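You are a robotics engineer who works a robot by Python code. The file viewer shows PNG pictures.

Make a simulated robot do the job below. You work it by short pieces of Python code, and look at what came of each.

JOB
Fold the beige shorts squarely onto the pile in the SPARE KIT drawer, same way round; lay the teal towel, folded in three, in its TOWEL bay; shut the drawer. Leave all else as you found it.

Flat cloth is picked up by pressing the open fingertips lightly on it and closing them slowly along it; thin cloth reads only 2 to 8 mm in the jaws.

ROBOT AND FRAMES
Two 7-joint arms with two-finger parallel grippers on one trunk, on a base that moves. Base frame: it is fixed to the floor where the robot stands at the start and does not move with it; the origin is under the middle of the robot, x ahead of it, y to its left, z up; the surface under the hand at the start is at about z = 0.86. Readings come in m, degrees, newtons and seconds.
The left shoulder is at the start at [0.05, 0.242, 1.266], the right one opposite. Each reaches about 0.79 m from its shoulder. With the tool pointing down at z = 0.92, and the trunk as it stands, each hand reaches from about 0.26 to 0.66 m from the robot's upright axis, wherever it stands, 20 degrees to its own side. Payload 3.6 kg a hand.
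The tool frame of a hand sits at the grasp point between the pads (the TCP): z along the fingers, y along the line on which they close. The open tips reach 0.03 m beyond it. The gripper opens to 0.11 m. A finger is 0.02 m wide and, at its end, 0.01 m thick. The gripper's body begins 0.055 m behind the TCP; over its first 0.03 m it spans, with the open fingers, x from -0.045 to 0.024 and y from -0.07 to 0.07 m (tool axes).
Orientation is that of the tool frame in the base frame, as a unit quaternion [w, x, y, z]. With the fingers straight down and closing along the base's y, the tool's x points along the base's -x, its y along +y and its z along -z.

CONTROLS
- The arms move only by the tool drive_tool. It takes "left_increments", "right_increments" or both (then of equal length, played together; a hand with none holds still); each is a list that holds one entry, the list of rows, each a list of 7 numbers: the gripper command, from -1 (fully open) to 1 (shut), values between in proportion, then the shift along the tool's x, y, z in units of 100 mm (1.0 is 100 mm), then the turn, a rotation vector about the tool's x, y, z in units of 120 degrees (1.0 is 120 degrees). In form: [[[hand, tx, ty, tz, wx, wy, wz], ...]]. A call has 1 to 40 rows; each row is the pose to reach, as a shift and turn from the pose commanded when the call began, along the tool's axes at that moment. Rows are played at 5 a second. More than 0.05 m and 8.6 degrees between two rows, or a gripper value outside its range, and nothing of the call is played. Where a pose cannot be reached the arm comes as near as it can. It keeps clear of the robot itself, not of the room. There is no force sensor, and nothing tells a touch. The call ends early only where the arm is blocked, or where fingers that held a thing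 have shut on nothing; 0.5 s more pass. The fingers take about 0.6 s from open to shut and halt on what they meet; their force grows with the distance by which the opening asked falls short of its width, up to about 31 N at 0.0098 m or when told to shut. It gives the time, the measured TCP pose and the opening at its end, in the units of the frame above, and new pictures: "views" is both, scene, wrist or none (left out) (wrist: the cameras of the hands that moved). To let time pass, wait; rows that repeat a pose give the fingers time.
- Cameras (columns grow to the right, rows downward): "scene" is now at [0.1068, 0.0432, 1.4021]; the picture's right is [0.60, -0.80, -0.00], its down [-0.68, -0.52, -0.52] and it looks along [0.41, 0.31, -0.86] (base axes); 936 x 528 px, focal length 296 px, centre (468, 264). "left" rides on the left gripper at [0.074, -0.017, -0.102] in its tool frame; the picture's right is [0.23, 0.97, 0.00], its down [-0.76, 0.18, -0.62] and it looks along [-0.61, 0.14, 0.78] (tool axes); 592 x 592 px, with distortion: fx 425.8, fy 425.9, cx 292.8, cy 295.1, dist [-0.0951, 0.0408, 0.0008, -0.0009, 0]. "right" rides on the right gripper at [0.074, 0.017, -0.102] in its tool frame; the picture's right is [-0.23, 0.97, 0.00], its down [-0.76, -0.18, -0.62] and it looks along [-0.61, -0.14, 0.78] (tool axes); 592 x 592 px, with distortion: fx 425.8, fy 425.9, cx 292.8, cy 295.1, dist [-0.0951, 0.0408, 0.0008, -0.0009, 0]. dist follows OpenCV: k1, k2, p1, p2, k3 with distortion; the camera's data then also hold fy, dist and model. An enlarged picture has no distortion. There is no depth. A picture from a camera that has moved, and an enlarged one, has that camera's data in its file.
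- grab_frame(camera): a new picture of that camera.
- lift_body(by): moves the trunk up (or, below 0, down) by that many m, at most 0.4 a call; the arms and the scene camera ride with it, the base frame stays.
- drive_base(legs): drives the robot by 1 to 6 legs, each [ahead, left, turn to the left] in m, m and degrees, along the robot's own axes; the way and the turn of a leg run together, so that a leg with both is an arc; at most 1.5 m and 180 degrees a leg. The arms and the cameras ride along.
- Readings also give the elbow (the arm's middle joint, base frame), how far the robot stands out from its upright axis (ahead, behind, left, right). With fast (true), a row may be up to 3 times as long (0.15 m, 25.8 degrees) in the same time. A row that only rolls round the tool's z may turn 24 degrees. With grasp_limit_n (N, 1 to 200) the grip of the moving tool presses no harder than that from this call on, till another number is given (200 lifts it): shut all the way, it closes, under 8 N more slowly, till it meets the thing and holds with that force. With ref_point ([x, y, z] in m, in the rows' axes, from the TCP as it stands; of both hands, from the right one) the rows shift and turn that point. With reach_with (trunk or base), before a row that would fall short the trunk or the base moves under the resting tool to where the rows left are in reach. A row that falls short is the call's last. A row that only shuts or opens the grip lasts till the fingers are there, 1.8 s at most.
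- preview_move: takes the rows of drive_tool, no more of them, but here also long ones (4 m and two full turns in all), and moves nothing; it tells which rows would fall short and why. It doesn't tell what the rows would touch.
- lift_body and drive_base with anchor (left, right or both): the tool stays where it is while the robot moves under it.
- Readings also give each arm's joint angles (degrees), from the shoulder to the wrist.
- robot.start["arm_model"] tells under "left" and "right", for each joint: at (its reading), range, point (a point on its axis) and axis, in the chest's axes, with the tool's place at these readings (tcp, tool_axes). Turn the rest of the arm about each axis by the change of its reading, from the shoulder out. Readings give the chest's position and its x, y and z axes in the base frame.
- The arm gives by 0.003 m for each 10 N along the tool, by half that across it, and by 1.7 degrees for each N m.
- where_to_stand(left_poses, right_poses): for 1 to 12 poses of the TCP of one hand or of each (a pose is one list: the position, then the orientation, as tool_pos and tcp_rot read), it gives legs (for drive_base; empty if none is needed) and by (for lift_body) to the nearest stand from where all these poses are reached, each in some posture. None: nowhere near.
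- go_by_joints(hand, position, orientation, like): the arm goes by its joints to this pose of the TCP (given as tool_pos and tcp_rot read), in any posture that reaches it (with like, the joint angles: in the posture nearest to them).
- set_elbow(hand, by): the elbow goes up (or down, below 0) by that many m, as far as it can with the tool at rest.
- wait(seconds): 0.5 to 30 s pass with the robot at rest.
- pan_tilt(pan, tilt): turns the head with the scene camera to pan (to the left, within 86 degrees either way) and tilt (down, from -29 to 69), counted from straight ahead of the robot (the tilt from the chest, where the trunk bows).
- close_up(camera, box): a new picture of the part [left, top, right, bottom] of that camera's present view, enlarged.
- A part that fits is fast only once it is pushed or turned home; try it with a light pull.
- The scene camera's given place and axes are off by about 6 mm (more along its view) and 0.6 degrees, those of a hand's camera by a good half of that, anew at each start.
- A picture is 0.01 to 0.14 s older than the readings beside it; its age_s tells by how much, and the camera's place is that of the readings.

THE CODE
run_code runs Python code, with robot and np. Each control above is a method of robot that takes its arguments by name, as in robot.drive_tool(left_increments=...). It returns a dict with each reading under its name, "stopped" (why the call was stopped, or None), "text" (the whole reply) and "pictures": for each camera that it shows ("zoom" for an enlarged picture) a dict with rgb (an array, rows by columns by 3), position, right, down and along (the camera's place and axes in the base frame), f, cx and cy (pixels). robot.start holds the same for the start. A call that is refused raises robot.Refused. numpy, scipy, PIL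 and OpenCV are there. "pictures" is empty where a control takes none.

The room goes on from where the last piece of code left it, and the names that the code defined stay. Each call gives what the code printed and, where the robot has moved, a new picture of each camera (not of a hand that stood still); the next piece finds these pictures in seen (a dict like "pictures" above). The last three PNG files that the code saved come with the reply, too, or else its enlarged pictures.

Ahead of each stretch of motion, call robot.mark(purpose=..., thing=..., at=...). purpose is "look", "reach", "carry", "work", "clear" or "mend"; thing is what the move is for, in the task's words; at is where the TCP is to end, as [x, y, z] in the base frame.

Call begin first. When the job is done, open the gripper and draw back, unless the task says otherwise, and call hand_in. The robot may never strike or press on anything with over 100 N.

Request:
begin()

```text
The code runs in /workdir/runs/start0.
time_s: 0.0
left_tool_pos: [0.3969, 0.4114, 0.9936]
left_tcp_rot: [0.002, -0.001, 1.0, -0.001]
left_finger_gap: 0.11
left_joint angles: [-40.0, 121.6, 12.8, 109.9, 117.5, -57.7, 47.2]
left_elbow: [0.1901, 0.504, 1.3659]
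right_tool_pos: [0.4737, 0.0308, 0.9838]
right_tcp_rot: [0.002, -0.001, 1.0, 0.0]
right_finger_gap: 0.11
right_joint angles: [92.9, 2.5, -104.9, 75.5, -114.7, 89.3, -133.3]
right_elbow: [0.3631, -0.227, 1.2481]
trunk travel left (down, up): [-0.381, 0.382]
robot x, y, heading: [0.0008, -0.0007, 0.0]
stands out: [0.53, 0.27, 0.58, 0.3]
chest position: [0.0311, 0.0004, 1.2673]
chest axes: [[0.9964, 0.0, -0.0853], [0.0, 1.0, -0.0002], [0.0853, 0.0002, 0.9964]]
head pan, tilt: [37.1, 58.8]
at 0 s; pictures: scene, right, left
```

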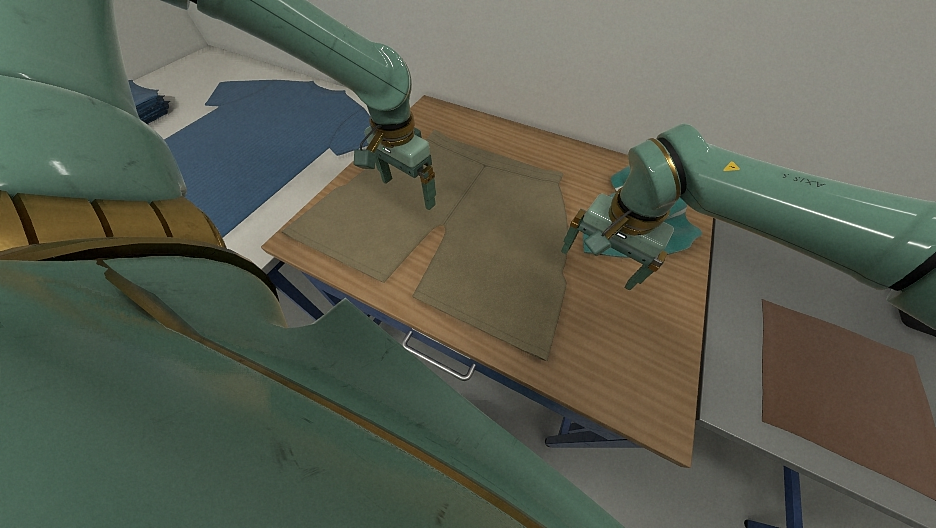

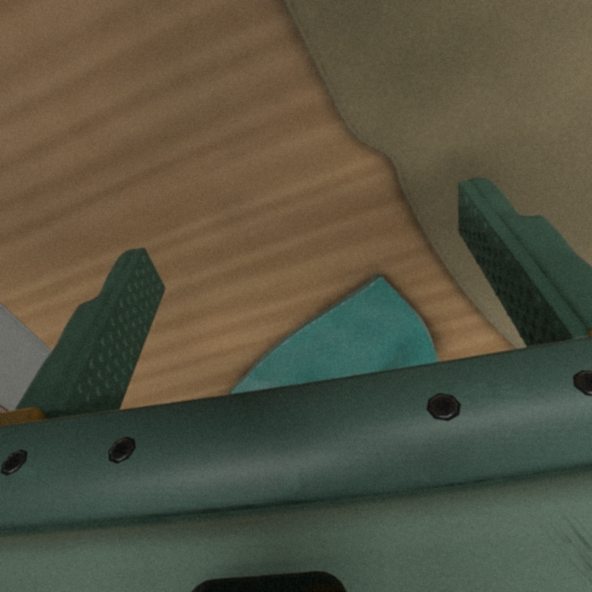

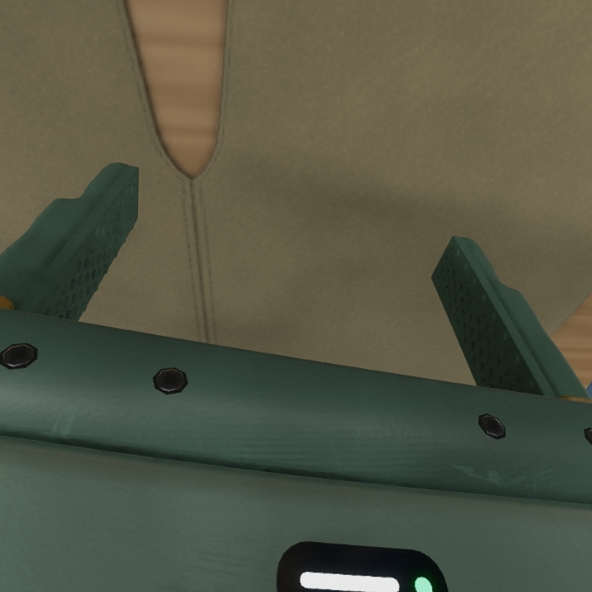

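```python
import numpy as np, cv2
from PIL import Image
print(robot.start.keys())
for k,v in robot.start['pictures'].items():
    print(k,{a:b for a,b in v.items() if a!='rgb'})
print(robot.start['arm_model'])
r=robot.close_up(camera='scene',box=[240,80,740,400])
print(r['text'])
r=robot.close_up(camera='scene',box=[330,260,630,460])
r=robot.close_up(camera='scene',box=[540,120,760,300])
```

```text
dict_keys(['stopped', 'text', 'time_s', 'left_tool_pos', 'left_tcp_rot', 'left_finger_gap', 'left_joint angles', 'left_elbow', 'right_tool_pos', 'right_tcp_rot', 'right_finger_gap', 'right_joint angles', 'right_elbow', 'trunk travel left (down, up)', 'robot x, y, heading', 'stands out', 'chest position', 'chest axes', 'head pan, tilt', 'pictures', 'arm_model'])
scene {'position': array([0.1068, 0.0432, 1.4021]), 'right': array([ 6.027e-01, -7.980e-01, -1.000e-04]), 'down': array([-0.6825, -0.5153, -0.5183]), 'along': array([ 0.4136,  0.3125, -0.8552]), 'f': 295.6, 'cx': 468.0, 'cy': 264.0, 'age_s': 0.065}
right {'position': array([0.3996, 0.048 , 1.0875]), 'right': array([0.2253, 0.9743, 0.0014]), 'down': array([ 0.7583, -0.1761,  0.6277]), 'along': array([ 0.6118, -0.1404, -0.7785]), 'f': 425.8, 'cx': 292.8, 'cy': 295.1, 'fy': 425.9, 'dist': array([-0.0951,  0.0408,  0.0008, -0.0009,  0.    ]), 'model': 'radial', 'age_s': 0.076}
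left {'position': array([0.3224, 0.3937, 1.0963]), 'right': array([-0.2303,  0.9731, -0.0019]), 'down': array([0.7572, 0.1805, 0.6277]), 'along': array([ 0.6112,  0.1431, -0.7785]), 'f': 425.8, 'cx': 292.8, 'cy': 295.1, 'fy': 425.9, 'dist': array([-0.0951,  0.0408,  0.0008, -0.0009,  0.    ]), 'model': 'radial', 'age_s': 0.072}
{'left': {'at': [-39.97, 121.64, 12.83, 109.86, 117.53, -57.74, 47.19], 'range': [[-66.0, 170.0], [-23.0, 147.0], [-147.0, 147.0], [2.0, 144.0], [-164.0, 164.0], [-164.0, 164.0], [-172.0, 172.0]], 'point': [[0.0194, 0.1734, 0.0003], [0.0194, 0.2414, 0.0003], [0.0509, 0.3211, 0.0379], [0.1498, 0.5036, 0.1118], [0.2324, 0.4891, 0.0638], [0.37, 0.411, -0.0516], [0.375, 0.411, -0.1064]], 'axis': [[0.0, -1.0, -0.0002], [0.7667, 0.0001, -0.642], [-0.3368, -0.8512, -0.4024], [-0.3628, 0.5117, -0.7788], [-0.7028, 0.3986, 0.5892], [-0.6762, -0.5899, 0.4413], [-0.0901, 0.0005, 0.9959]], 'slides': [False, False, False, False, False, False, False], 'tcp': [0.3871, 0.4109, -0.2409], 'tool_axes': [[-0.9959, -0.0027, -0.0901], [-0.0026, 1.0, -0.0007], [0.0901, -0.0005, -0.9959]]}, 'right': {'at': [92.91, 2.49, -104.86, 75.49, -114.71, 89.32, -133.3], 'range': [[-66.0, 170.0], [-23.0, 147.0], [-147.0, 147.0], [2.0, 144.0], [-164.0, 164.0], [-164.0, 164.0], [-172.0, 172.0]], 'point': [[0.0194, -0.1739, 0.0002], [0.0194, -0.242, 0.0002], [0.1128, -0.246, 0.005], [0.3323, -0.2274, 0.0088], [0.388, -0.1505, -0.0094], [0.4474, 0.0305, -0.055], [0.4523, 0.0305, -0.1098]], 'axis': [[0.0, -1.0, -0.0002], [0.0513, 0.0002, -0.9987], [0.9977, -0.0434, 0.0512], [-0.0385, 0.2559, 0.9659], [0.3033, 0.924, -0.2328], [-0.5834, 0.5929, -0.555], [0.0901, -0.0001, -0.9959]], 'slides': [False, False, False, False, False, False, False], 'tcp': [0.4645, 0.0305, -0.2442], 'tool_axes':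 [[-0.9959, -0.0014, -0.0901], [-0.0013, 1.0, -0.0002], [0.0901, -0.0001, -0.9959]]}}
1.65 times; it has an f, cx and cy of its own
at 0 s; pictures: 002_zoom.png, 003_zoom.png, 004_zoom.png
```

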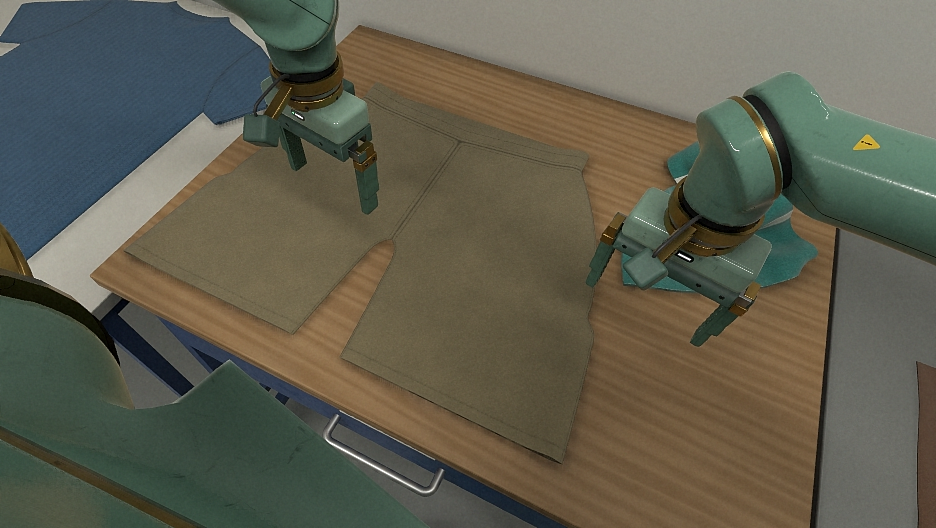

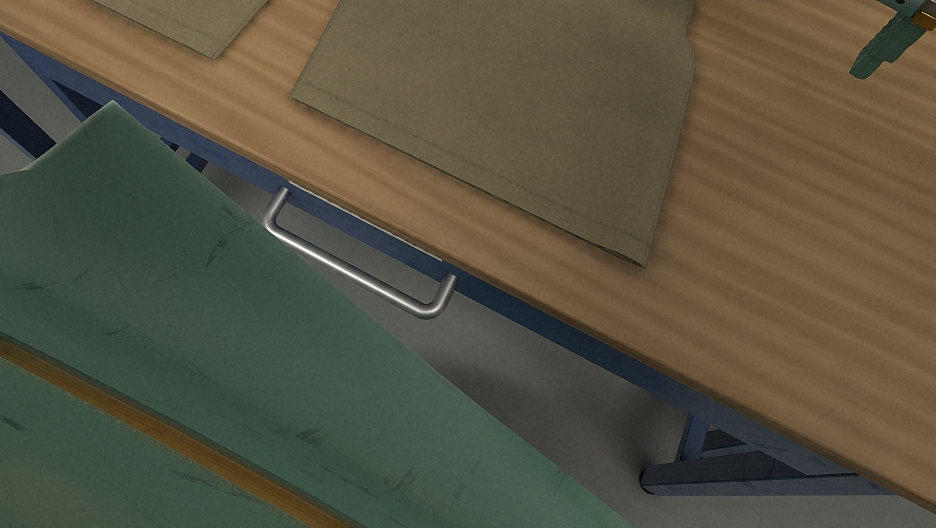

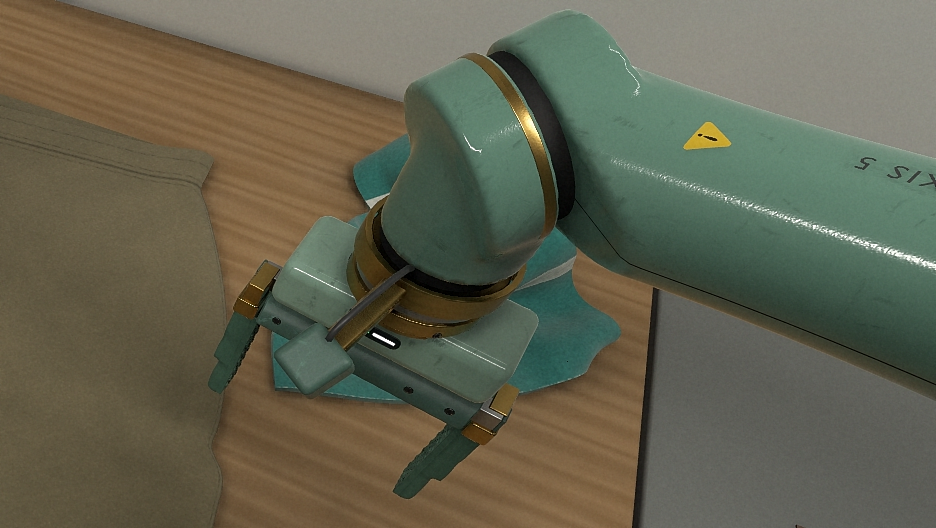

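```python
from scipy.spatial.transform import Rotation as R, Slerp
np.set_printoptions(precision=4,suppress=True)
def ray(p,u,v):
    if 'dist' in p and p.get('dist') is not None:
        K=np.array([[p['f'],0,p['cx']],[0,p.get('fy',p['f']),p['cy']],[0,0,1]])
        xy=cv2.undistortPoints(np.array([[[u,v]]],float),K,np.array(p['dist'],float))[0,0]
    else:
        xy=((u-p['cx'])/p['f'],(v-p['cy'])/p['f'])
    d=np.array(p['along'])+xy[0]*np.array(p['right'])+xy[1]*np.array(p['down'])
    return np.array(p['position']),d/np.linalg.norm(d)
def onz(p,u,v,z=0.86):
    o,d=ray(p,u,v); return o+d*(z-o[2])/d[2]
def proj(p,P):
    P=np.atleast_2d(np.array(P,float))-np.array(p['position'])
    c=np.stack([P@p['right'],P@p['down'],P@p['along']],1)
    x=c[:,0]/c[:,2]; y=c[:,1]/c[:,2]
    if 'dist' in p and p.get('dist') is not None:
        k1,k2,p1,p2,k3=p['dist']; r2=x*x+y*y; s=1+k1*r2+k2*r2*r2+k3*r2**3
        x,y=x*s+2*p1*x*y+p2*(r2+2*x*x), y*s+p1*(r2+2*y*y)+2*p2*x*y
    return np.stack([p['f']*x+p['cx'],p.get('fy',p['f'])*y+p['cy']],1)
def tri(obs):
    A=np.zeros((3,3));b=np.zeros(3);rs=[]
    for p,u,v in obs:
        o,d=ray(p,u,v);M=np.eye(3)-np.outer(d,d);A+=M;b+=M@o;rs.append((o,M))
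    X=np.linalg.solve(A,b)
    return X,[float(np.linalg.norm(M@(X-o))) for o,M in rs]
def ortho(p,x0,x1,y0,y1,z=0.86,res=0.001,grid=0.05,fn='ortho.png'):
    xs=np.arange(x1,x0,-res); ys=np.arange(y1,y0,-res)
    X,Y=np.meshgrid(xs,ys,indexing='ij')
    P=np.stack([X.ravel(),Y.ravel(),np.full(X.size,z)],1)
    uv=proj(p,P).reshape(X.shape+(2,)).astype(np.float32)
    ok=((P-np.array(p['position']))@p['along']).reshape(X.shape)>0.01
    uv[~ok]=-10
    im=cv2.remap(np.ascontiguousarray(p['rgb']),uv[...,0],uv[...,1],cv2.INTER_CUBIC)
    raw=im.copy()
    if grid:
        ov=im.copy()
        for gx in np.arange(np.ceil(x0/grid)*grid,x1,grid):
            r=int(round((x1-gx)/res)); cv2.line(ov,(0,r),(im.shape[1],r),(255,255,255),1)
        for gy in np.arange(np.ceil(y0/grid)*grid,y1,grid):
            c=int(round((y1-gy)/res)); cv2.line(ov,(c,0),(c,im.shape[0]),(255,255,255),1)
        im=cv2.addWeighted(ov,0.22,im,0.78,0)
        for gx in np.arange(np.ceil(x0/grid)*grid,x1,grid):
            r=int(round((x1-gx)/res)); cv2.putText(im,'%.2f'%gx,(2,r-2),0,0.38,(255,255,0),1)
        for gy in np.arange(np.ceil(y0/grid)*grid,y1,grid):
            c=int(round((y1-gy)/res)); cv2.putText(im,'%.2f'%gy,(c+2,12),0,0.38,(255,255,0),1)
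    if fn: Image.fromarray(im).save(fn)
    return raw
S0=robot.start['pictures']['scene']
for n,uv in dict(tFL=(262,246),tFR=(690,466),tBL=(425,96),tR=(714,222),hemLo=(281,233),hemLi=(386,281),hemRi=(414,296),hemRo=(547,359),crotch=(443,225),waistR=(562,173),waistL=(434,132),waistM=(487,155)).items():
    print(n,onz(S0,*uv))
for z in (0.82,0.8,0.78,0.76):
    print(z,onz(S0,404,345,z),onz(S0,468,379,z),onz(S0,412,331,z),onz(S0,474,365,z))
print(tri([(S0,443,225),(robot.start['pictures']['left'],191,179)]))
ortho(S0,0.1,0.9,-0.35,0.85,res=0.00125);
```

```text
tFL [0.1299 0.6356 0.86  ]
tFR [ 0.286  -0.2432  0.86  ]
tBL [0.797  0.7408 0.86  ]
tR [ 0.8088 -0.1499  0.86  ]
hemLo [0.1771 0.6331 0.86  ]
hemLi [0.2337 0.3521 0.86  ]
hemRi [0.2434 0.2826 0.86  ]
hemRo [0.2953 0.008  0.86  ]
crotch [0.4187 0.3518 0.86  ]
waistR [0.7422 0.2126 0.86  ]
waistL [0.6709 0.5946 0.86  ]
waistM [0.6815 0.4115 0.86  ]
0.82 [0.1629 0.244  0.82  ] [0.1884 0.1049 0.82  ] [0.1934 0.2508 0.82  ] [0.2154 0.111  0.82  ]
0.8 [0.1648 0.2509 0.8   ] [0.1912 0.107  0.8   ] [0.1964 0.2579 0.8   ] [0.2192 0.1133 0.8   ]
0.78 [0.1667 0.2578 0.78  ] [0.194  0.1091 0.78  ] [0.1994 0.2651 0.78  ] [0.2229 0.1157 0.78  ]
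0.76 [0.1687 0.2647 0.76  ] [0.1968 0.1113 0.76  ] [0.2023 0.2722 0.76  ] [0.2266 0.118  0.76  ]
(array([0.4326, 0.3583, 0.8504]), [0.007368331182731508, 0.007368331182731605])
at 0 s; pictures: ortho.png
```

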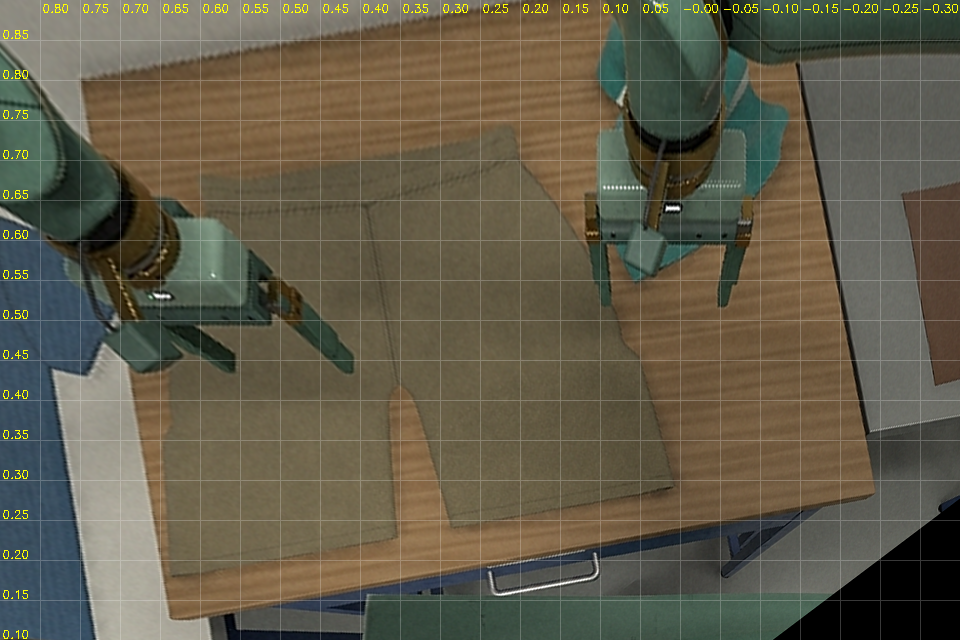

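```python
robot.mark(purpose='look',thing='room around the SPARE KIT drawer',at=[0.4737,0.0308,0.9838])
r=robot.pan_tilt(pan=-80,tilt=45)
print(r['text'])
Image.fromarray(r['pictures']['scene']['rgb']).save('a.png')
```

```text
time_s: 2.4
left_tool_pos: [0.3969, 0.4114, 0.9936]
left_tcp_rot: [0.002, -0.001, 1.0, -0.001]
left_finger_gap: 0.11
left_joint angles: [-40.0, 121.6, 12.8, 109.9, 117.5, -57.7, 47.2]
left_elbow: [0.1901, 0.504, 1.3659]
right_tool_pos: [0.4737, 0.0308, 0.9838]
right_tcp_rot: [0.002, -0.001, 1.0, 0.0]
right_finger_gap: 0.11
right_joint angles: [92.9, 2.5, -104.9, 75.5, -114.7, 89.3, -133.3]
right_elbow: [0.3631, -0.227, 1.2481]
trunk travel left (down, up): [-0.381, 0.382]
robot x, y, heading: [0.0008, -0.0007, 0.0]
stands out: [0.53, 0.27, 0.58, 0.3]
chest position: [0.0311, 0.0004, 1.2673]
chest axes: [[0.9964, 0.0, -0.0853], [0.0, 1.0, -0.0002], [0.0853, 0.0002, 0.9964]]
head pan, tilt: [-79.9, 45.0]
at 2 s; pictures: scene, a.png
```

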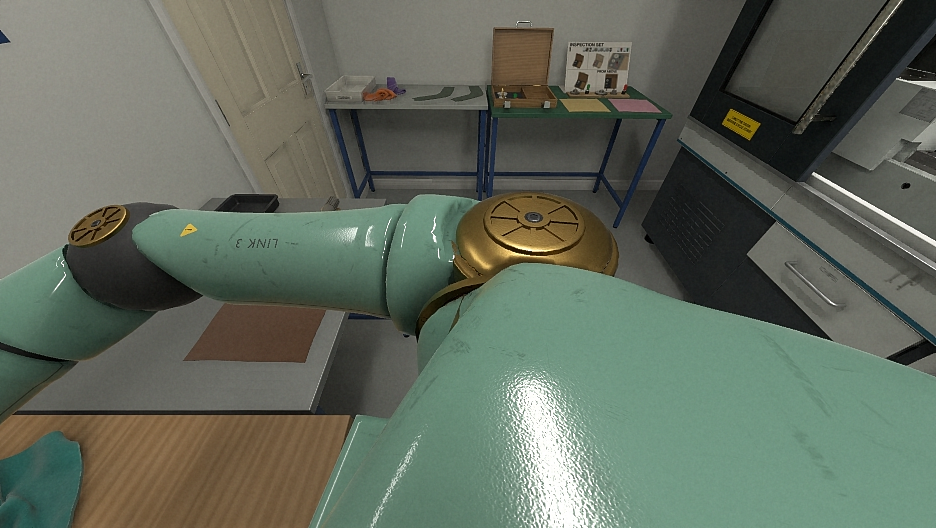

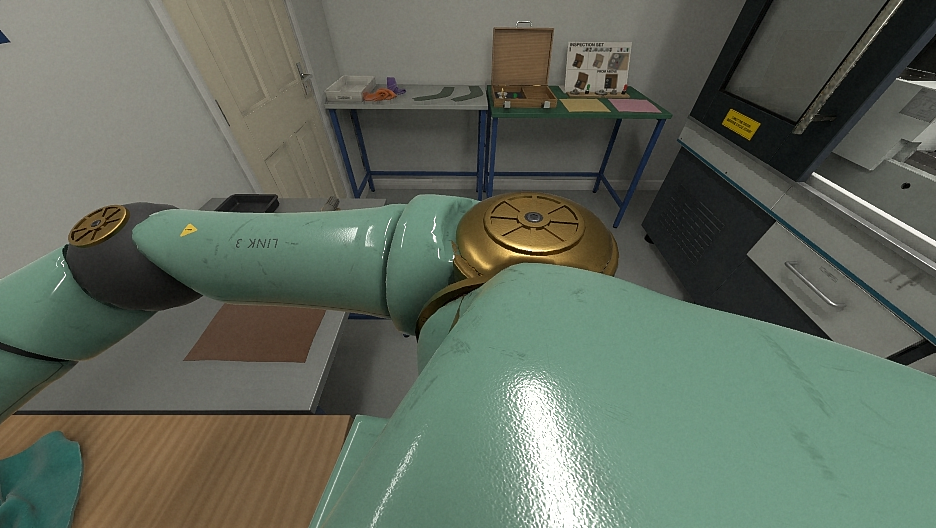

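```python
p=seen['scene']
for uv in [(648,240),(690,300),(618,228)]:
    print(uv,onz(p,*uv,0.0))
for z in (0.8,0.9,1.0):
    print(z,onz(p,680,140,z),onz(p,930,340,z))
# table frame
th=np.radians(10.07)
U=np.array([np.cos(th),np.sin(th),0]);V=np.array([-np.sin(th),np.cos(th),0]);Z=np.array([0,0,1.])
O=np.array([0.208,0.196,0])
def T(u,v,z): return O+u*U+v*V+z*Z
def Ti(P):
    d=np.array(P)-O; return np.stack([d@U,d@V,d@Z],-1)
print(Ti(onz(p,648,240,0)),Ti(onz(p,690,300,0)),Ti([0,0,0]))
for z in (0.8,0.9,1.0):
    print(z,Ti(onz(p,680,140,z)),Ti(onz(p,930,340,z)))
```

```text
(648, 240) [-0.9545 -1.9669  0.    ]
(690, 300) [-1.0659 -1.4173  0.    ]
(618, 228) [-0.7611 -2.0779  0.    ]
0.8 [-0.7388 -1.7737  0.8   ] [-0.9471 -0.6379  0.8   ]
0.9 [-0.6094 -1.5016  0.9   ] [-0.7841 -0.5487  0.9   ]
1.0 [-0.48   -1.2295  1.    ] [-0.6212 -0.4595  1.    ]
[-1.5228 -1.9263  0.    ] [-1.5364 -1.3657  0.    ] [-0.2391 -0.1566  0.    ]
0.8 [-1.2767 -1.7738  0.8   ] [-1.2831 -0.6191  0.8   ]
0.9 [-1.1016 -1.5285  0.9   ] [-1.107  -0.5597  0.9   ]
1.0 [-0.9266 -1.2833  1.    ] [-0.931  -0.5004  1.    ]
at 2 s; pictures: none, as the robot has not moved
```

```python
ST={}
def upd(r):
    for k,v in r.items():
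        if k not in('pictures','text'): ST[k]=v
    return r
def brief(r):
    for k in ['stopped','time_s','left_tool_pos','left_tcp_rot','left_finger_gap','right_tool_pos','right_tcp_rot','right_finger_gap','robot x, y, heading','chest position','trunk travel left (down, up)']:
        if k in r: print(k,r[k],end=' | ')
    print()
    for h in('left','right'):
        if h+'_tool_pos' in r: print(h,'table',Ti(r[h+'_tool_pos']),'q',r.get(h+'_joint angles'),'elbow',Ti(r[h+'_elbow']))
upd(r)
def leg_to(P,head):
    x,y,h=ST['robot x, y, heading']
    dth=np.radians(head-h); a=np.radians(h)+dth/2
    d=np.array([P[0]-x,P[1]-y]); c,s=np.cos(a),np.sin(a)
    k=1 if abs(dth)<1e-6 else (dth/2)/np.sin(dth/2)
    return [float(k*(c*d[0]+s*d[1])),float(k*(-s*d[0]+c*d[1])),float(head-h)]
robot.mark(purpose='look',thing='SPARE KIT drawer',at=[-0.03,0.24,0.984])
upd(robot.pan_tilt(pan=0,tilt=42))
lg=leg_to(T(-0.70,0.05,0),10.07);print(lg)
r=upd(robot.drive_base(legs=[lg]));print(r['text'])
```

```text
[-0.4786392054748068, 0.16634232027941873, 10.07]
time_s: 7.7
left_tool_pos: [-0.1729, 0.5935, 0.9937]
left_tcp_rot: [0.002, -0.09, 0.996, -0.001]
left_finger_gap: 0.11
left_joint angles: [-40.0, 121.6, 12.8, 109.8, 117.6, -57.8, 47.1]
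left_elbow: [-0.3929, 0.648, 1.3661]
right_tool_pos: [-0.0303, 0.2322, 0.9838]
right_tcp_rot: [0.002, -0.089, 0.996, 0.0]
right_finger_gap: 0.11
right_joint angles: [92.9, 2.5, -104.9, 75.4, -114.7, 89.4, -133.4]
right_elbow: [-0.095, -0.0411, 1.2481]
trunk travel left (down, up): [-0.381, 0.382]
robot x, y, heading: [-0.4955, 0.1161, 10.0]
stands out: [0.53, 0.28, 0.58, 0.3]
chest position: [-0.4604, 0.1244, 1.2672]
chest axes: [[0.9808, 0.1748, -0.086], [-0.1754, 0.9845, 0.0001], [0.0847, 0.015, 0.9963]]
head pan, tilt: [0.0, 42.1]
at 8 s; pictures: scene, right, left
```

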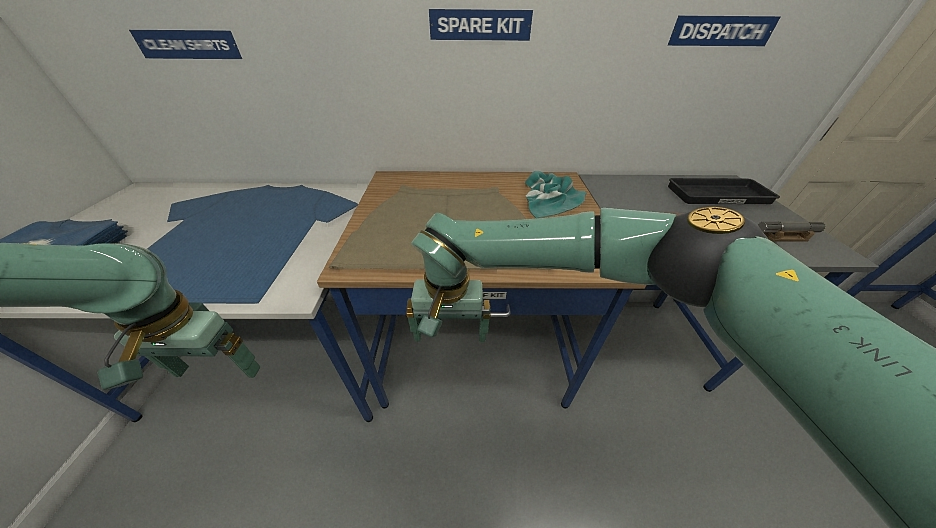

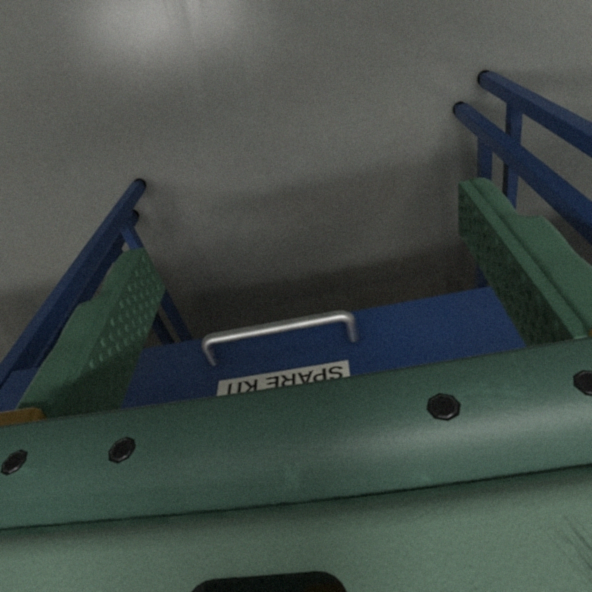

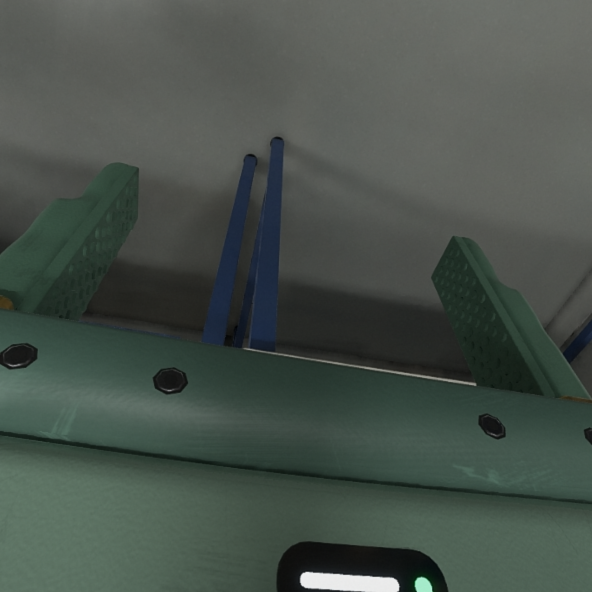

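```python
S1=seen['scene'];R1=seen['right'];L1=seen['left']
Zt=robot.close_up(camera='scene',box=[500,155,620,225])['pictures']['zoom']
Zh=robot.close_up(camera='scene',box=[310,240,660,350])['pictures']['zoom']
Zr=robot.close_up(camera='right',box=[180,240,380,420])['pictures']['zoom']
print(tri([(S0,404,345),(R1,347,316)]),tri([(S0,468,379),(R1,207,341),(S1,508,314)]))
print(tri([(S0,262,246),(S1,317,282)]),tri([(S0,425,96),(S1,376,171)]),tri([(S0,281,233),(S1,331,267)]))
```

```text
(array([0.1695, 0.2677, 0.7753]), [0.008034218017933534, 0.00803421801793358]) (array([0.1996, 0.1212, 0.7561]), [0.009714709285228227, 0.016341286554430165, 0.012341326513877713])
(array([0.1304, 0.6495, 0.8465]), [0.0005958845445921093, 0.0005958845445918594]) (array([0.8337, 0.7788, 0.8337]), [0.002550901135543879, 0.00255090113554374]) (array([0.1764, 0.6277, 0.864 ]), [0.0006418406931161044, 0.0006418406931160108])
at 8 s; pictures: 010_zoom.png, 011_zoom.png, 012_zoom.png
```

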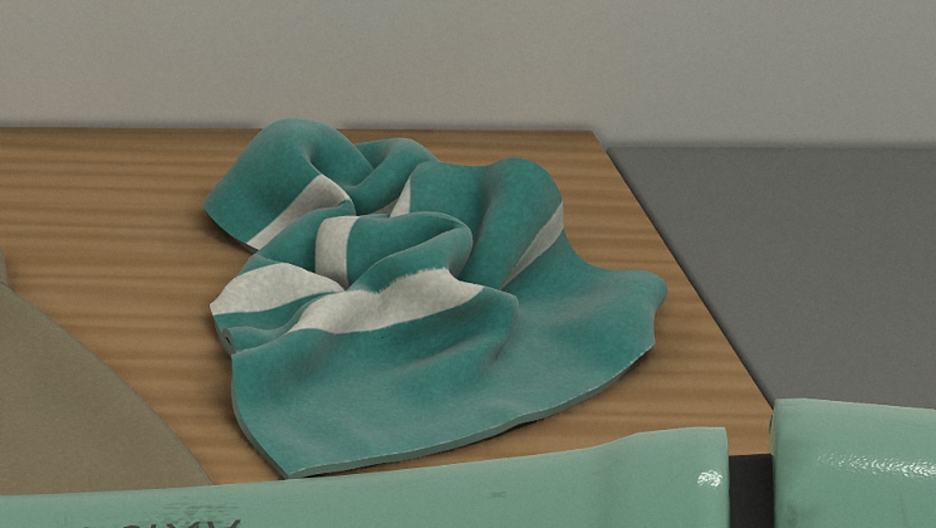

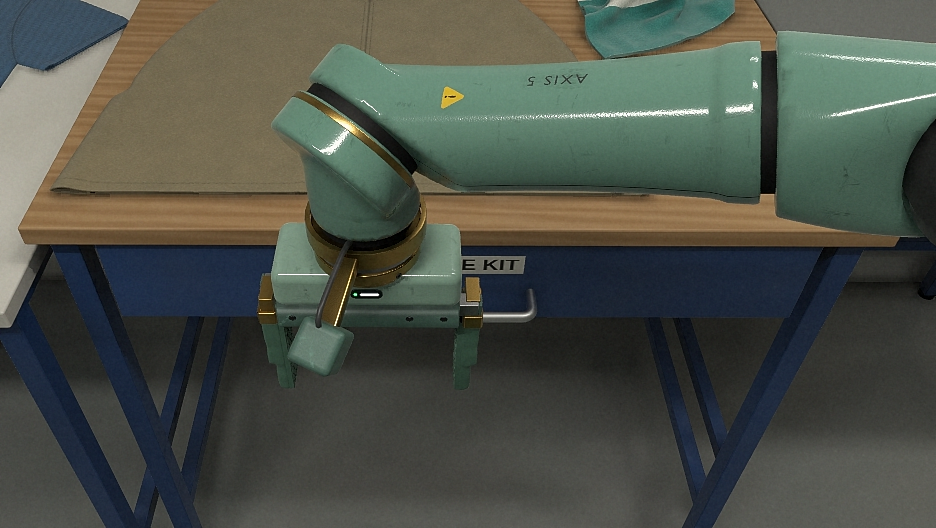

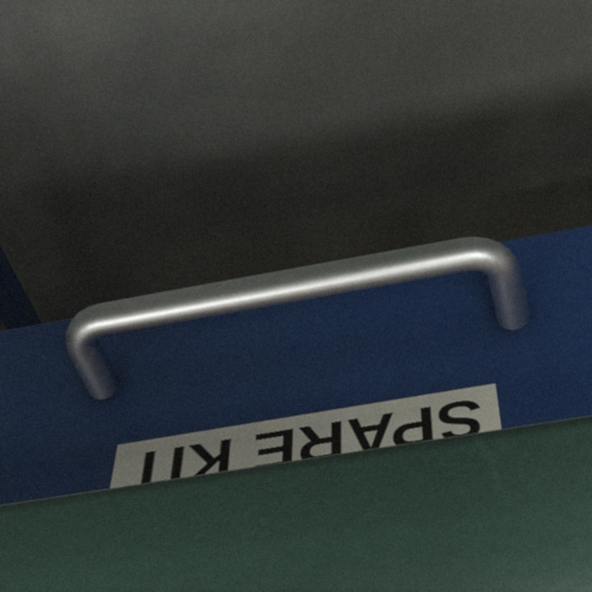

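```python
def z2s(u,v,c=(480,360),k=2.64): return (c[0]+(u-468)/k, c[1]+(v-264)/k)
for name,obs in dict(
 cR=[(S0,*z2s(431,314)),(Zr,80,322),(Zh,531,317)],
 cL=[(S0,*z2s(269,222)),(Zr,499,250)],
 pR=[(S0,*z2s(451,277)),(Zr,102,390),(Zh,529,294)],
 pL=[(S0,*z2s(286,190)),(Zr,513,320)],
 cR2=[(Zr,80,322),(Zh,531,317)],cR3=[(S0,*z2s(431,314)),(Zh,531,317)],cR4=[(S0,*z2s(431,314)),(Zr,80,322)]).items():
    X,e=tri(obs);print(name,Ti(X),np.round(e,4))
def onu(p,a,b,u):
    o,d=ray(p,a,b); t=(u-Ti(o)[0])/(d@U); return Ti(o+t*d)
print('table top edge',[Ti(onz(Zh,a,b,0.86)) for a,b in[(19,229),(780,231)]])
for u in(0.0,0.01,0.02):
    print(u,'drawer front',onu(Zh,123,317,u),onu(Zh,783,317,u),onu(Zh,500,246,u),onu(Zh,529,294,u))
print(Ti([*ST['robot x, y, heading'][:2],0]))
```

```text
cR [-0.0244 -0.0711  0.7573] [0.0069 0.0158 0.0125]
cL [-0.0223  0.0792  0.7704] [0.0084 0.0084]
pR [ 0.0059 -0.0724  0.7617] [0.0071 0.0165 0.0143]
pL [0.0053 0.0794 0.7767] [0.0084 0.0084]
cR2 [-0.0356 -0.0631  0.7727] [0.0136 0.0136]
cR3 [-0.023  -0.0738  0.7343] [0.0018 0.0018]
cR4 [-0.0232 -0.071   0.7703] [0.0096 0.0096]
table top edge [array([-0.0106,  0.4495,  0.86  ]), array([-0.0133, -0.3095,  0.86  ])]
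0.0 drawer front [-0.      0.3878  0.7061] [-0.     -0.3641  0.7062] [ 0.    -0.034  0.824] [ 0.     -0.0711  0.7467]
0.01 drawer front [0.01   0.3938 0.6933] [ 0.01   -0.3714  0.6934] [ 0.01   -0.0354  0.8133] [ 0.01   -0.0732  0.7347]
0.02 drawer front [0.02   0.3999 0.6806] [ 0.02   -0.3786  0.6807] [ 0.02   -0.0368  0.8027] [ 0.02   -0.0753  0.7227]
[-0.7066  0.0443  0.    ]
at 8 s; pictures: none, as the robot has not moved
```

```python
def q2R(q): return R.from_quat([q[1],q[2],q[3],q[0]])
def R2q(r):
    x,y,z,w=r.as_quat(); return [float(w),float(x),float(y),float(z)]
def axes(z,y=None,x=None):
    z=np.array(z,float);z/=np.linalg.norm(z)
    if y is not None:
        y=np.array(y,float);y-=z*(y@z);y/=np.linalg.norm(y);x=np.cross(y,z)
    else:
        x=np.array(x,float);x-=z*(x@z);x/=np.linalg.norm(x);y=np.cross(z,x)
    return R.from_matrix(np.stack([x,y,z],1))
CMD={};GR={'left':-1.0,'right':-1.0}
def sync(hands=('left','right')):
    for h in hands: CMD[h]=(np.array(ST[h+'_tool_pos'],float),q2R(ST[h+'_tcp_rot']))
sync()
def g_of(gap): return float(np.clip(1-2*gap/0.11,-1,1))
def rows_from(h,poses):
    p0,r0=CMD[h];out=[]
    for p,r,g in poses:
        t=r0.inv().apply(np.array(p)-p0)/0.1; w=(r0.inv()*r).as_rotvec()/np.radians(120)
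        out.append([float(g),*map(float,t),*map(float,w)])
    return out
def seg(a,b,n=None,step=0.04,ang=7.5,ease=False):
    (p0,r0,g0),(p1,r1,g1)=a,b
    if n is None:
        n=int(max(1,np.ceil(np.linalg.norm(p1-p0)/step),np.ceil(np.degrees((r0.inv()*r1).magnitude())/ang)))
    rv=(r0.inv()*r1).as_rotvec();out=[]
    for i in range(1,n+1):
        s=i/n
        if ease: s=0.5*s+0.5*(3*s*s-2*s**3)
        out.append((p0+(p1-p0)*s,r0*R.from_rotvec(rv*s),g0+(g1-g0)*s))
    return out
def cur(h): return (CMD[h][0],CMD[h][1],GR[h])
def path(h,wps,ns=None,**k):
    a=cur(h);out=[]
    for i,b in enumerate(wps):
        out+=seg(a,b,n=None if ns is None else ns[i],**k);a=b
    return out
def smooth(h,ps,it=1):
    P=[cur(h)[0]]+[p[0] for p in ps];P=np.array(P)
    for _ in range(it):
        P[1:-1]=0.25*P[:-2]+0.5*P[1:-1]+0.25*P[2:]
    return [(P[i+1],ps[i][1],ps[i][2]) for i in range(len(ps))]
def pad(d):
    n=max(len(v) for v in d.values())
    return {h:v+[v[-1]]*(n-len(v)) for h,v in d.items()}
def preview(**d):
    d=pad(d)
    r=robot.preview_move(**{h+'_increments':[rows_from(h,v)] for h,v in d.items()})
    print(r['text']);return r
def go(views=None,opts={},quiet=False,**d):
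    d=pad(d);n=len(next(iter(d.values())))
    for i in range(0,n,40):
        kw={h+'_increments':[rows_from(h,v[i:i+40])] for h,v in d.items()}
        if views and i+40>=n: kw['views']=views
        r=upd(robot.drive_tool(**kw,**opts))
        if r['stopped']:
            print('STOPPED',r['text']);sync(list(d))
            for h,v in d.items(): GR[h]=v[min(i+40,n)-1][2]
            return r
        for h,v in d.items():
            e=v[min(i+40,n)-1];CMD[h]=(np.array(e[0]),e[1]);GR[h]=e[2]
    if not quiet:
        for h in d:
            print(h,'table',Ti(r[h+'_tool_pos']),'err',(Ti(r[h+'_tool_pos'])-Ti(CMD[h][0])),'ang err %.1f'%np.degrees((q2R(r[h+'_tcp_rot']).inv()*CMD[h][1]).magnitude()),'gap',r[h+'_finger_gap'],'q',r[h+'_joint angles'])
        extra=[l for l in r['text'].split('\n') if l.split(':')[0] not in r]
        if extra: print(extra)
    return r
AM=robot.start['arm_model']
def fk(h,q,full=False):
    m=AM[h];Rt=np.eye(3);t=np.zeros(3);pts=[];axs=[]
    for i in range(7):
        a=np.array(m['axis'][i]);a=a/np.linalg.norm(a);p=np.array(m['point'][i])
        pts.append(Rt@p+t);axs.append(Rt@a)
        Ri=R.from_rotvec(a*np.radians(q[i]-m['at'][i])).as_matrix()
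        t=Rt@(p-Ri@p)+t;Rt=Rt@Ri
    P=Rt@np.array(m['tcp'])+t;M=Rt@np.array(m['tool_axes']).T
    return (P,M,np.array(pts),np.array(axs)) if full else (P,M)
def chest(): return np.array(ST['chest position']),np.array(ST['chest axes']).T
c,C=chest()
for h in('left','right'):
    P,M=fk(h,ST[h+'_joint angles']);print(c+C@P,ST[h+'_tool_pos'],R2q(R.from_matrix(C@M)),ST[h+'_tcp_rot'])
def hR(tilt,s): 
    t=np.radians(tilt);return axes(np.cos(t)*U-np.sin(t)*Z,x=s*V)
for s in(1,-1):
    print('---',s)
    preview(right=[(T(-0.15,0,0.80),hR(20,s),0),(T(-0.035,0,0.755),hR(20,s),0)])
    print(robot.where_to_stand(right_poses=[[*T(-0.035,0,0.755),*R2q(hR(20,s))],[*T(-0.3,0,0.755),*R2q(hR(20,s))]])['text'])
```

```text
[-0.1736  0.5934  0.9936] [-0.1729, 0.5935, 0.9937] [0.0012964939919585204, -0.08946914628655843, 0.9959887481260606, -6.76192699192739e-05] [0.002, -0.09, 0.996, -0.001]
[-0.0305  0.2314  0.9837] [-0.0303, 0.2322, 0.9838] [0.0017211734806818271, -0.08839796533657474, 0.9960835354311945, -0.000654010011672208] [0.002, -0.089, 0.996, 0.0]
--- 1
right hand would fall short: row 1, 2 (row 1: joint 5 at its end (1 is at the shoulder); short by 0.103 m and 52.0 degrees; the last pose is in reach with the trunk moved by -0.15 m; with reach_with the robot looks for a place from which the rows are in reach)
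legs: [[0.0, 0.075, 0.0]]
by: -0.2
--- -1
right hand would fall short: row 1, 2 (row 1: joint 3, 5 at its end (1 is at the shoulder); short by 0.056 m and 28.0 degrees; the last pose is in reach with the trunk moved by -0.15 m; with reach_with the robot looks for a place from which the rows are in reach)
legs: [[0.0, 0.075, 0.0]]
by: -0.2
at 8 s; pictures: scene
```

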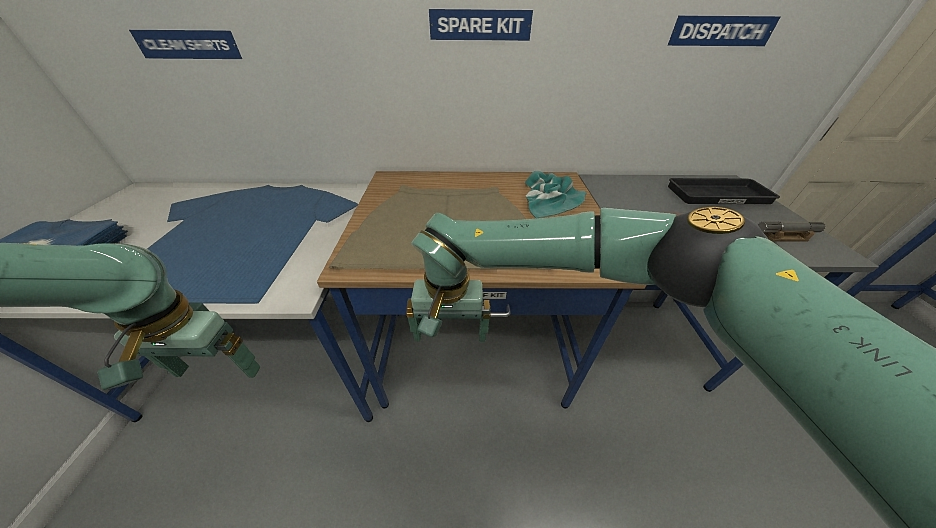

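```python
robot.mark(purpose='reach',thing='SPARE KIT drawer handle',at=T(-0.035,0,0.755).tolist())
r=upd(robot.lift_body(by=-0.2,anchor='left'));print(r['text']);sync()
for s in(1,-1):
    print('---',s)
    preview(right=[(T(-0.15,0,0.79),hR(20,s),0),(T(-0.035,0,0.755),hR(20,s),0),(T(-0.25,0,0.755),hR(20,s),0)])
```

```text
time_s: 11.2
left_tool_pos: [-0.1732, 0.5936, 0.9947]
left_tcp_rot: [0.003, -0.088, 0.996, -0.001]
left_finger_gap: 0.11
left_joint angles: [22.9, 126.6, -5.8, 120.8, 149.0, -88.1, 47.8]
left_elbow: [-0.455, 0.627, 1.2471]
right_tool_pos: [-0.0302, 0.2324, 0.7845]
right_tcp_rot: [0.003, -0.089, 0.996, 0.0]
right_finger_gap: 0.11
right_joint angles: [111.7, 3.6, -112.5, 93.0, -108.2, 80.2, -115.6]
right_elbow: [-0.0262, -0.0361, 1.0821]
trunk travel left (down, up): [-0.181, 0.582]
robot x, y, heading: [-0.4952, 0.1161, 10.0]
stands out: [0.53, 0.28, 0.57, 0.31]
chest position: [-0.3939, 0.1365, 1.0669]
chest axes: [[0.9464, 0.1686, -0.2754], [-0.1754, 0.9845, -0.0002], [0.2711, 0.0485, 0.9613]]
head pan, tilt: [0.0, 42.1]
--- 1
right hand would fall short: row 1, 2, 3 (row 1: joint 5 at its end (1 is at the shoulder); short by 0.05 m and 49.0 degrees; another posture of the arm reaches the last pose; with reach_with the robot looks for a place from which the rows are in reach)
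--- -1
right hand would fall short: row 1, 2, 3 (row 1: joint 3, 5 at its end (1 is at the shoulder); short by 0.017 m and 16.0 degrees; another posture of the arm reaches the last pose; with reach_with the robot looks for a place from which the rows are in reach)
at 11 s; pictures: scene, right
```

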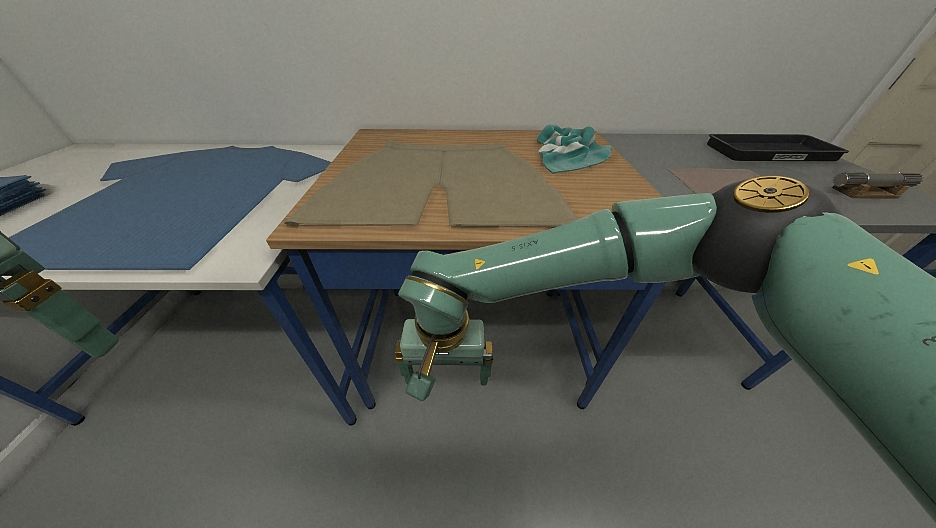

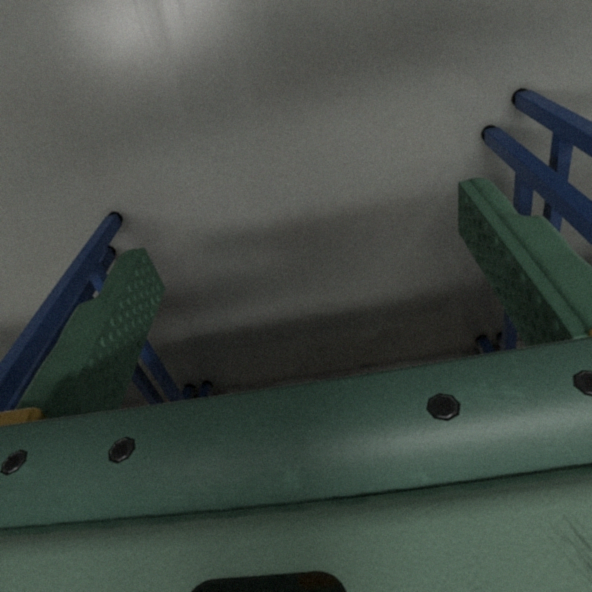

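```python
S2=seen['scene']
from scipy.optimize import least_squares
def rng(h): 
    a=np.array(AM[h]['range']);return a[:,0],a[:,1]
def ik(h,P,Rm,q0,ch=None,w=1e-3,iters=60):
    c,C=chest() if ch is None else ch
    Pt=C.T@(np.array(P)-c);Mt=C.T@Rm.as_matrix();lo,hi=rng(h)
    q=np.clip(np.array(q0,float),lo+1,hi-1)
    for _ in range(iters):
        p,M,pts,axs=fk(h,q,True)
        e=np.r_[Pt-p,0.25*R.from_matrix(Mt@M.T).as_rotvec()]
        if np.linalg.norm(e)<2e-4:break
        J=np.r_[np.cross(axs,p-pts).T,0.25*axs.T]
        for _2 in range(3):
            dq=np.degrees(J.T@np.linalg.solve(J@J.T+w*np.eye(6)*0.3,e))
            bad=((q+dq<lo+1)|(q+dq>hi-1))&(np.abs(J).sum(0)>0)
            if not bad.any():break
            J[:,bad]=0
        m=np.abs(dq).max()
        if m>15:dq*=15/m
        q=np.clip(q+dq,lo+1,hi-1)
    return q,np.linalg.norm(e)
def elbow(h,q,ch=None):
    c,C=chest() if ch is None else ch
    return c+C@fk(h,q,True)[2][3]
def sols(h,P,Rm,n=60,ch=None,show=8,qref=None):
    lo,hi=rng(h);rs=np.random.RandomState(0);out=[]
    qref=np.array(ST[h+'_joint angles']) if qref is None else qref
    for i in range(n):
        q,e=ik(h,P,Rm,qref if i==0 else lo+(hi-lo)*rs.rand(7),ch)
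        if e<1e-3: out.append(q)
    out.sort(key=lambda q:np.linalg.norm(q-qref))
    for q in out[:show]: print(np.round(q),'margin %.0f'%min((q-lo).min(),(hi-q).min()),'d %.0f'%np.linalg.norm(q-qref),'elbow',np.round(Ti(elbow(h,q,ch)),2))
    return out
for s in(1,-1):
    print('right',s);sols('right',T(-0.12,0,0.785),hR(22,s))
for s in(1,-1):
    print('left',s);sols('left',T(-0.12,0,0.785),hR(22,s))
```

```text
right 1
[  51.   18.  -68.  107.    4.  -94. -169.] margin 3 d 228 elbow [-0.4  -0.27  0.82]
[  56.   20.  -73.  107.    8.  -97. -164.] margin 8 d 228 elbow [-0.38 -0.28  0.83]
[  63.   21.  -82.  107.   13. -100. -155.] margin 17 d 230 elbow [-0.36 -0.28  0.86]
[  80.   21. -101.  107.   25. -105. -136.] margin 36 d 233 elbow [-0.32 -0.28  0.92]
[ 32.   5. -45. 107. 123.  79. -63.] margin 28 d 260 elbow [-0.48 -0.2   0.77]
[ 27.   1. -40. 107. 123.  74. -67.] margin 24 d 262 elbow [-0.5  -0.18  0.76]
[ 27.   0. -39. 107. 123.  73. -67.] margin 23 d 262 elbow [-0.5  -0.18  0.76]
[ 20. -10. -29. 107. 124.  63. -77.] margin 13 d 268 elbow [-0.54 -0.13  0.76]
right -1
[ 14. -22. -20. 107. -25. -53. -60.] margin 1 d 216 elbow [-0.56 -0.07  0.77]
[ 16. -17. -24. 107. -24. -57. -53.] margin 6 d 218 elbow [-0.56 -0.09  0.77]
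[ 17. -15. -25. 107. -23. -59. -49.] margin 8 d 219 elbow [-0.55 -0.1   0.76]
[ 19. -13. -27. 107. -23. -61. -46.] margin 10 d 220 elbow [-0.54 -0.11  0.76]
[ 20. -10. -30. 107. -21. -64. -42.] margin 13 d 222 elbow [-0.54 -0.13  0.76]
[ 23.  -5. -33. 107. -19. -68. -36.] margin 18 d 225 elbow [-0.52 -0.15  0.76]
[ 23.  -5. -34. 107. -19. -68. -35.] margin 18 d 225 elbow [-0.52 -0.15  0.76]
[ 28.   2. -40. 107. -15. -74. -25.] margin 25 d 231 elbow [-0.5  -0.18  0.76]
left 1
[  70.    5.  -89.   93.   19. -106.   33.] margin 28 d 205 elbow [-0.33  0.29  0.88]
[ 50.   1. -67.  93.  -3. -95.   8.] margin 24 d 214 elbow [-0.4   0.27  0.81]
[ 38.  -6. -54.  93. -17. -84.  -8.] margin 17 d 227 elbow [-0.45  0.23  0.78]
[ 37.  -7. -52.  93. -18. -82. -10.] margin 16 d 229 elbow [-0.46  0.23  0.78]
[ 26. -18. -39.  93. 111.  67. 115.] margin 5 d 230 elbow [-0.51  0.18  0.78]
[ 32. -11. -46.  93. 113.  76. 119.] margin 12 d 234 elbow [-0.48  0.21  0.78]
[ 37.  -7. -52.  93. 114.  82. 122.] margin 16 d 238 elbow [-0.46  0.23  0.78]
[ 30. -13. -43.  93. -28. -73. -22.] margin 10 d 241 elbow [-0.49  0.2   0.78]
left -1
[ 23. -21. -35.  93. 110.  63. -67.] margin 2 d 247 elbow [-0.53  0.16  0.78]
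[ 36.  -8. -51.  93. 114.  81. -58.] margin 15 d 249 elbow [-0.46  0.22  0.78]
[ 36.  -7. -51.  93. 114.  81. -58.] margin 16 d 249 elbow [-0.46  0.23  0.78]
[ 47.  -0. -64.  93. 119.  93. -51.] margin 23 d 253 elbow [-0.41  0.26  0.8 ]
[  98.   -3. -121.   93.  160.  106.   -2.] margin 4 d 277 elbow [-0.28  0.25  1.01]
[  64.    5.  -83.   93.   13. -104. -154.] margin 18 d 287 elbow [-0.35  0.28  0.85]
[  61.    4.  -80.   93.   10. -102. -157.] margin 15 d 290 elbow [-0.36  0.28  0.84]
[  59.    4.  -77.   93.    8. -101. -160.] margin 12 d 292 elbow [-0.37  0.28  0.84]
at 11 s; pictures: none, as the robot has not moved
```

```python
def jpath(h,q1,n=10):
    q0=np.array(ST[h+'_joint angles']);c,C=chest()
    for s in np.linspace(0,1,n+1):
        q=q0+(q1-q0)*s;P,M,pts,_=fk(h,q,True)
        print('%.1f'%s,'tcp',np.round(Ti(c+C@P),2),'z',np.round(np.array([U,V,Z])@(C@M[:,2]),2),'wrist',np.round(Ti(c+C@pts[5]),2),'elb',np.round(Ti(c+C@pts[3]),2))
Pg=T(-0.16,-0.01,0.80)
q,e=ik('right',Pg,hR(22,-1),[75,21,-95,107,20,-100,35]);print(q,e)
jpath('right',q)
for u in(-0.1,-0.035):
    q2,e=ik('right',T(u,0,0.755),hR(20,-1),q);print(q2,e)
```

```text
[  70.1237   24.6862  -91.7742  117.0703   22.6921 -113.3853   38.2465] 3.484043789598051e-05
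0.0 tcp [-0.23  0.08  0.79] z [ 0.01 -0.   -1.  ] wrist [-0.23  0.08  0.97] elb [-0.27 -0.19  1.08]
0.1 tcp [-0.27  0.13  0.78] z [-0.16  0.31 -0.94] wrist [-0.24  0.07  0.96] elb [-0.27 -0.2   1.06]
0.2 tcp [-0.3   0.18  0.8 ] z [-0.25  0.6  -0.76] wrist [-0.25  0.06  0.95] elb [-0.27 -0.21  1.04]
0.3 tcp [-0.3   0.21  0.84] z [-0.23  0.83 -0.51] wrist [-0.26  0.06  0.93] elb [-0.28 -0.22  1.02]
0.4 tcp [-0.29  0.23  0.87] z [-0.09  0.96 -0.26] wrist [-0.27  0.05  0.92] elb [-0.28 -0.23  1.  ]
0.5 tcp [-0.25  0.23  0.9 ] z [ 0.14  0.99 -0.07] wrist [-0.28  0.04  0.91] elb [-0.29 -0.24  0.98]
0.6 tcp [-0.21  0.2   0.9 ] z [0.42 0.91 0.02] wrist [-0.29  0.03  0.9 ] elb [-0.3  -0.25  0.96]
0.7 tcp [-0.17  0.16  0.89] z [ 0.68  0.74 -0.01] wrist [-0.3   0.02  0.89] elb [-0.31 -0.27  0.94]
0.8 tcp [-0.15  0.11  0.86] z [ 0.85  0.51 -0.12] wrist [-0.31  0.01  0.88] elb [-0.32 -0.28  0.92]
0.9 tcp [-0.15  0.05  0.83] z [ 0.93  0.25 -0.25] wrist [-0.32  0.    0.88] elb [-0.33 -0.29  0.9 ]
1.0 tcp [-0.16 -0.01  0.8 ] z [ 0.93  0.   -0.37] wrist [-0.34 -0.01  0.87] elb [-0.34 -0.3   0.89]
[ 73.9898  19.917  -97.8086  98.5921  14.6992 -96.8443  39.424 ] 5.253070143413828e-06
[ 79.2044  16.0727 -99.0101  84.4805  14.0594 -82.8597  35.9703] 8.479151058412266e-06
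at 11 s; pictures: none, as the robot has not moved
```

```python
robot.mark(purpose='reach',thing='SPARE KIT drawer handle',at=T(-0.035,0,0.755).tolist())
r=upd(robot.go_by_joints(hand='right',position=Pg.tolist(),orientation=R2q(hR(22,-1)),like=q.tolist()));brief(r);sync()
```

```text
stopped None | time_s 15.9 | left_tool_pos [-0.1726, 0.5937, 0.9937] | left_tcp_rot [0.002, -0.088, 0.996, -0.001] | left_finger_gap 0.11 | right_tool_pos [0.0522, 0.1582, 0.7996] | right_tcp_rot [-0.428, 0.636, -0.532, 0.359] | right_finger_gap 0.11 | robot x, y, heading [-0.4952, 0.1161, 10.0] | chest position [-0.3941, 0.1365, 1.068] | trunk travel left (down, up) [-0.181, 0.582] | 
left table [-0.3052  0.4581  0.9937] q [22.4, 126.4, -5.7, 120.8, 148.7, -87.9, 47.8] elbow [-0.5773  0.5412  1.248 ]
right table [-0.16   -0.01    0.7996] q [66.5, 24.7, -88.1, 117.0, 20.0, -112.0, 34.2] elbow [-0.3554 -0.2983  0.8761]
at 16 s; pictures: scene, right
```

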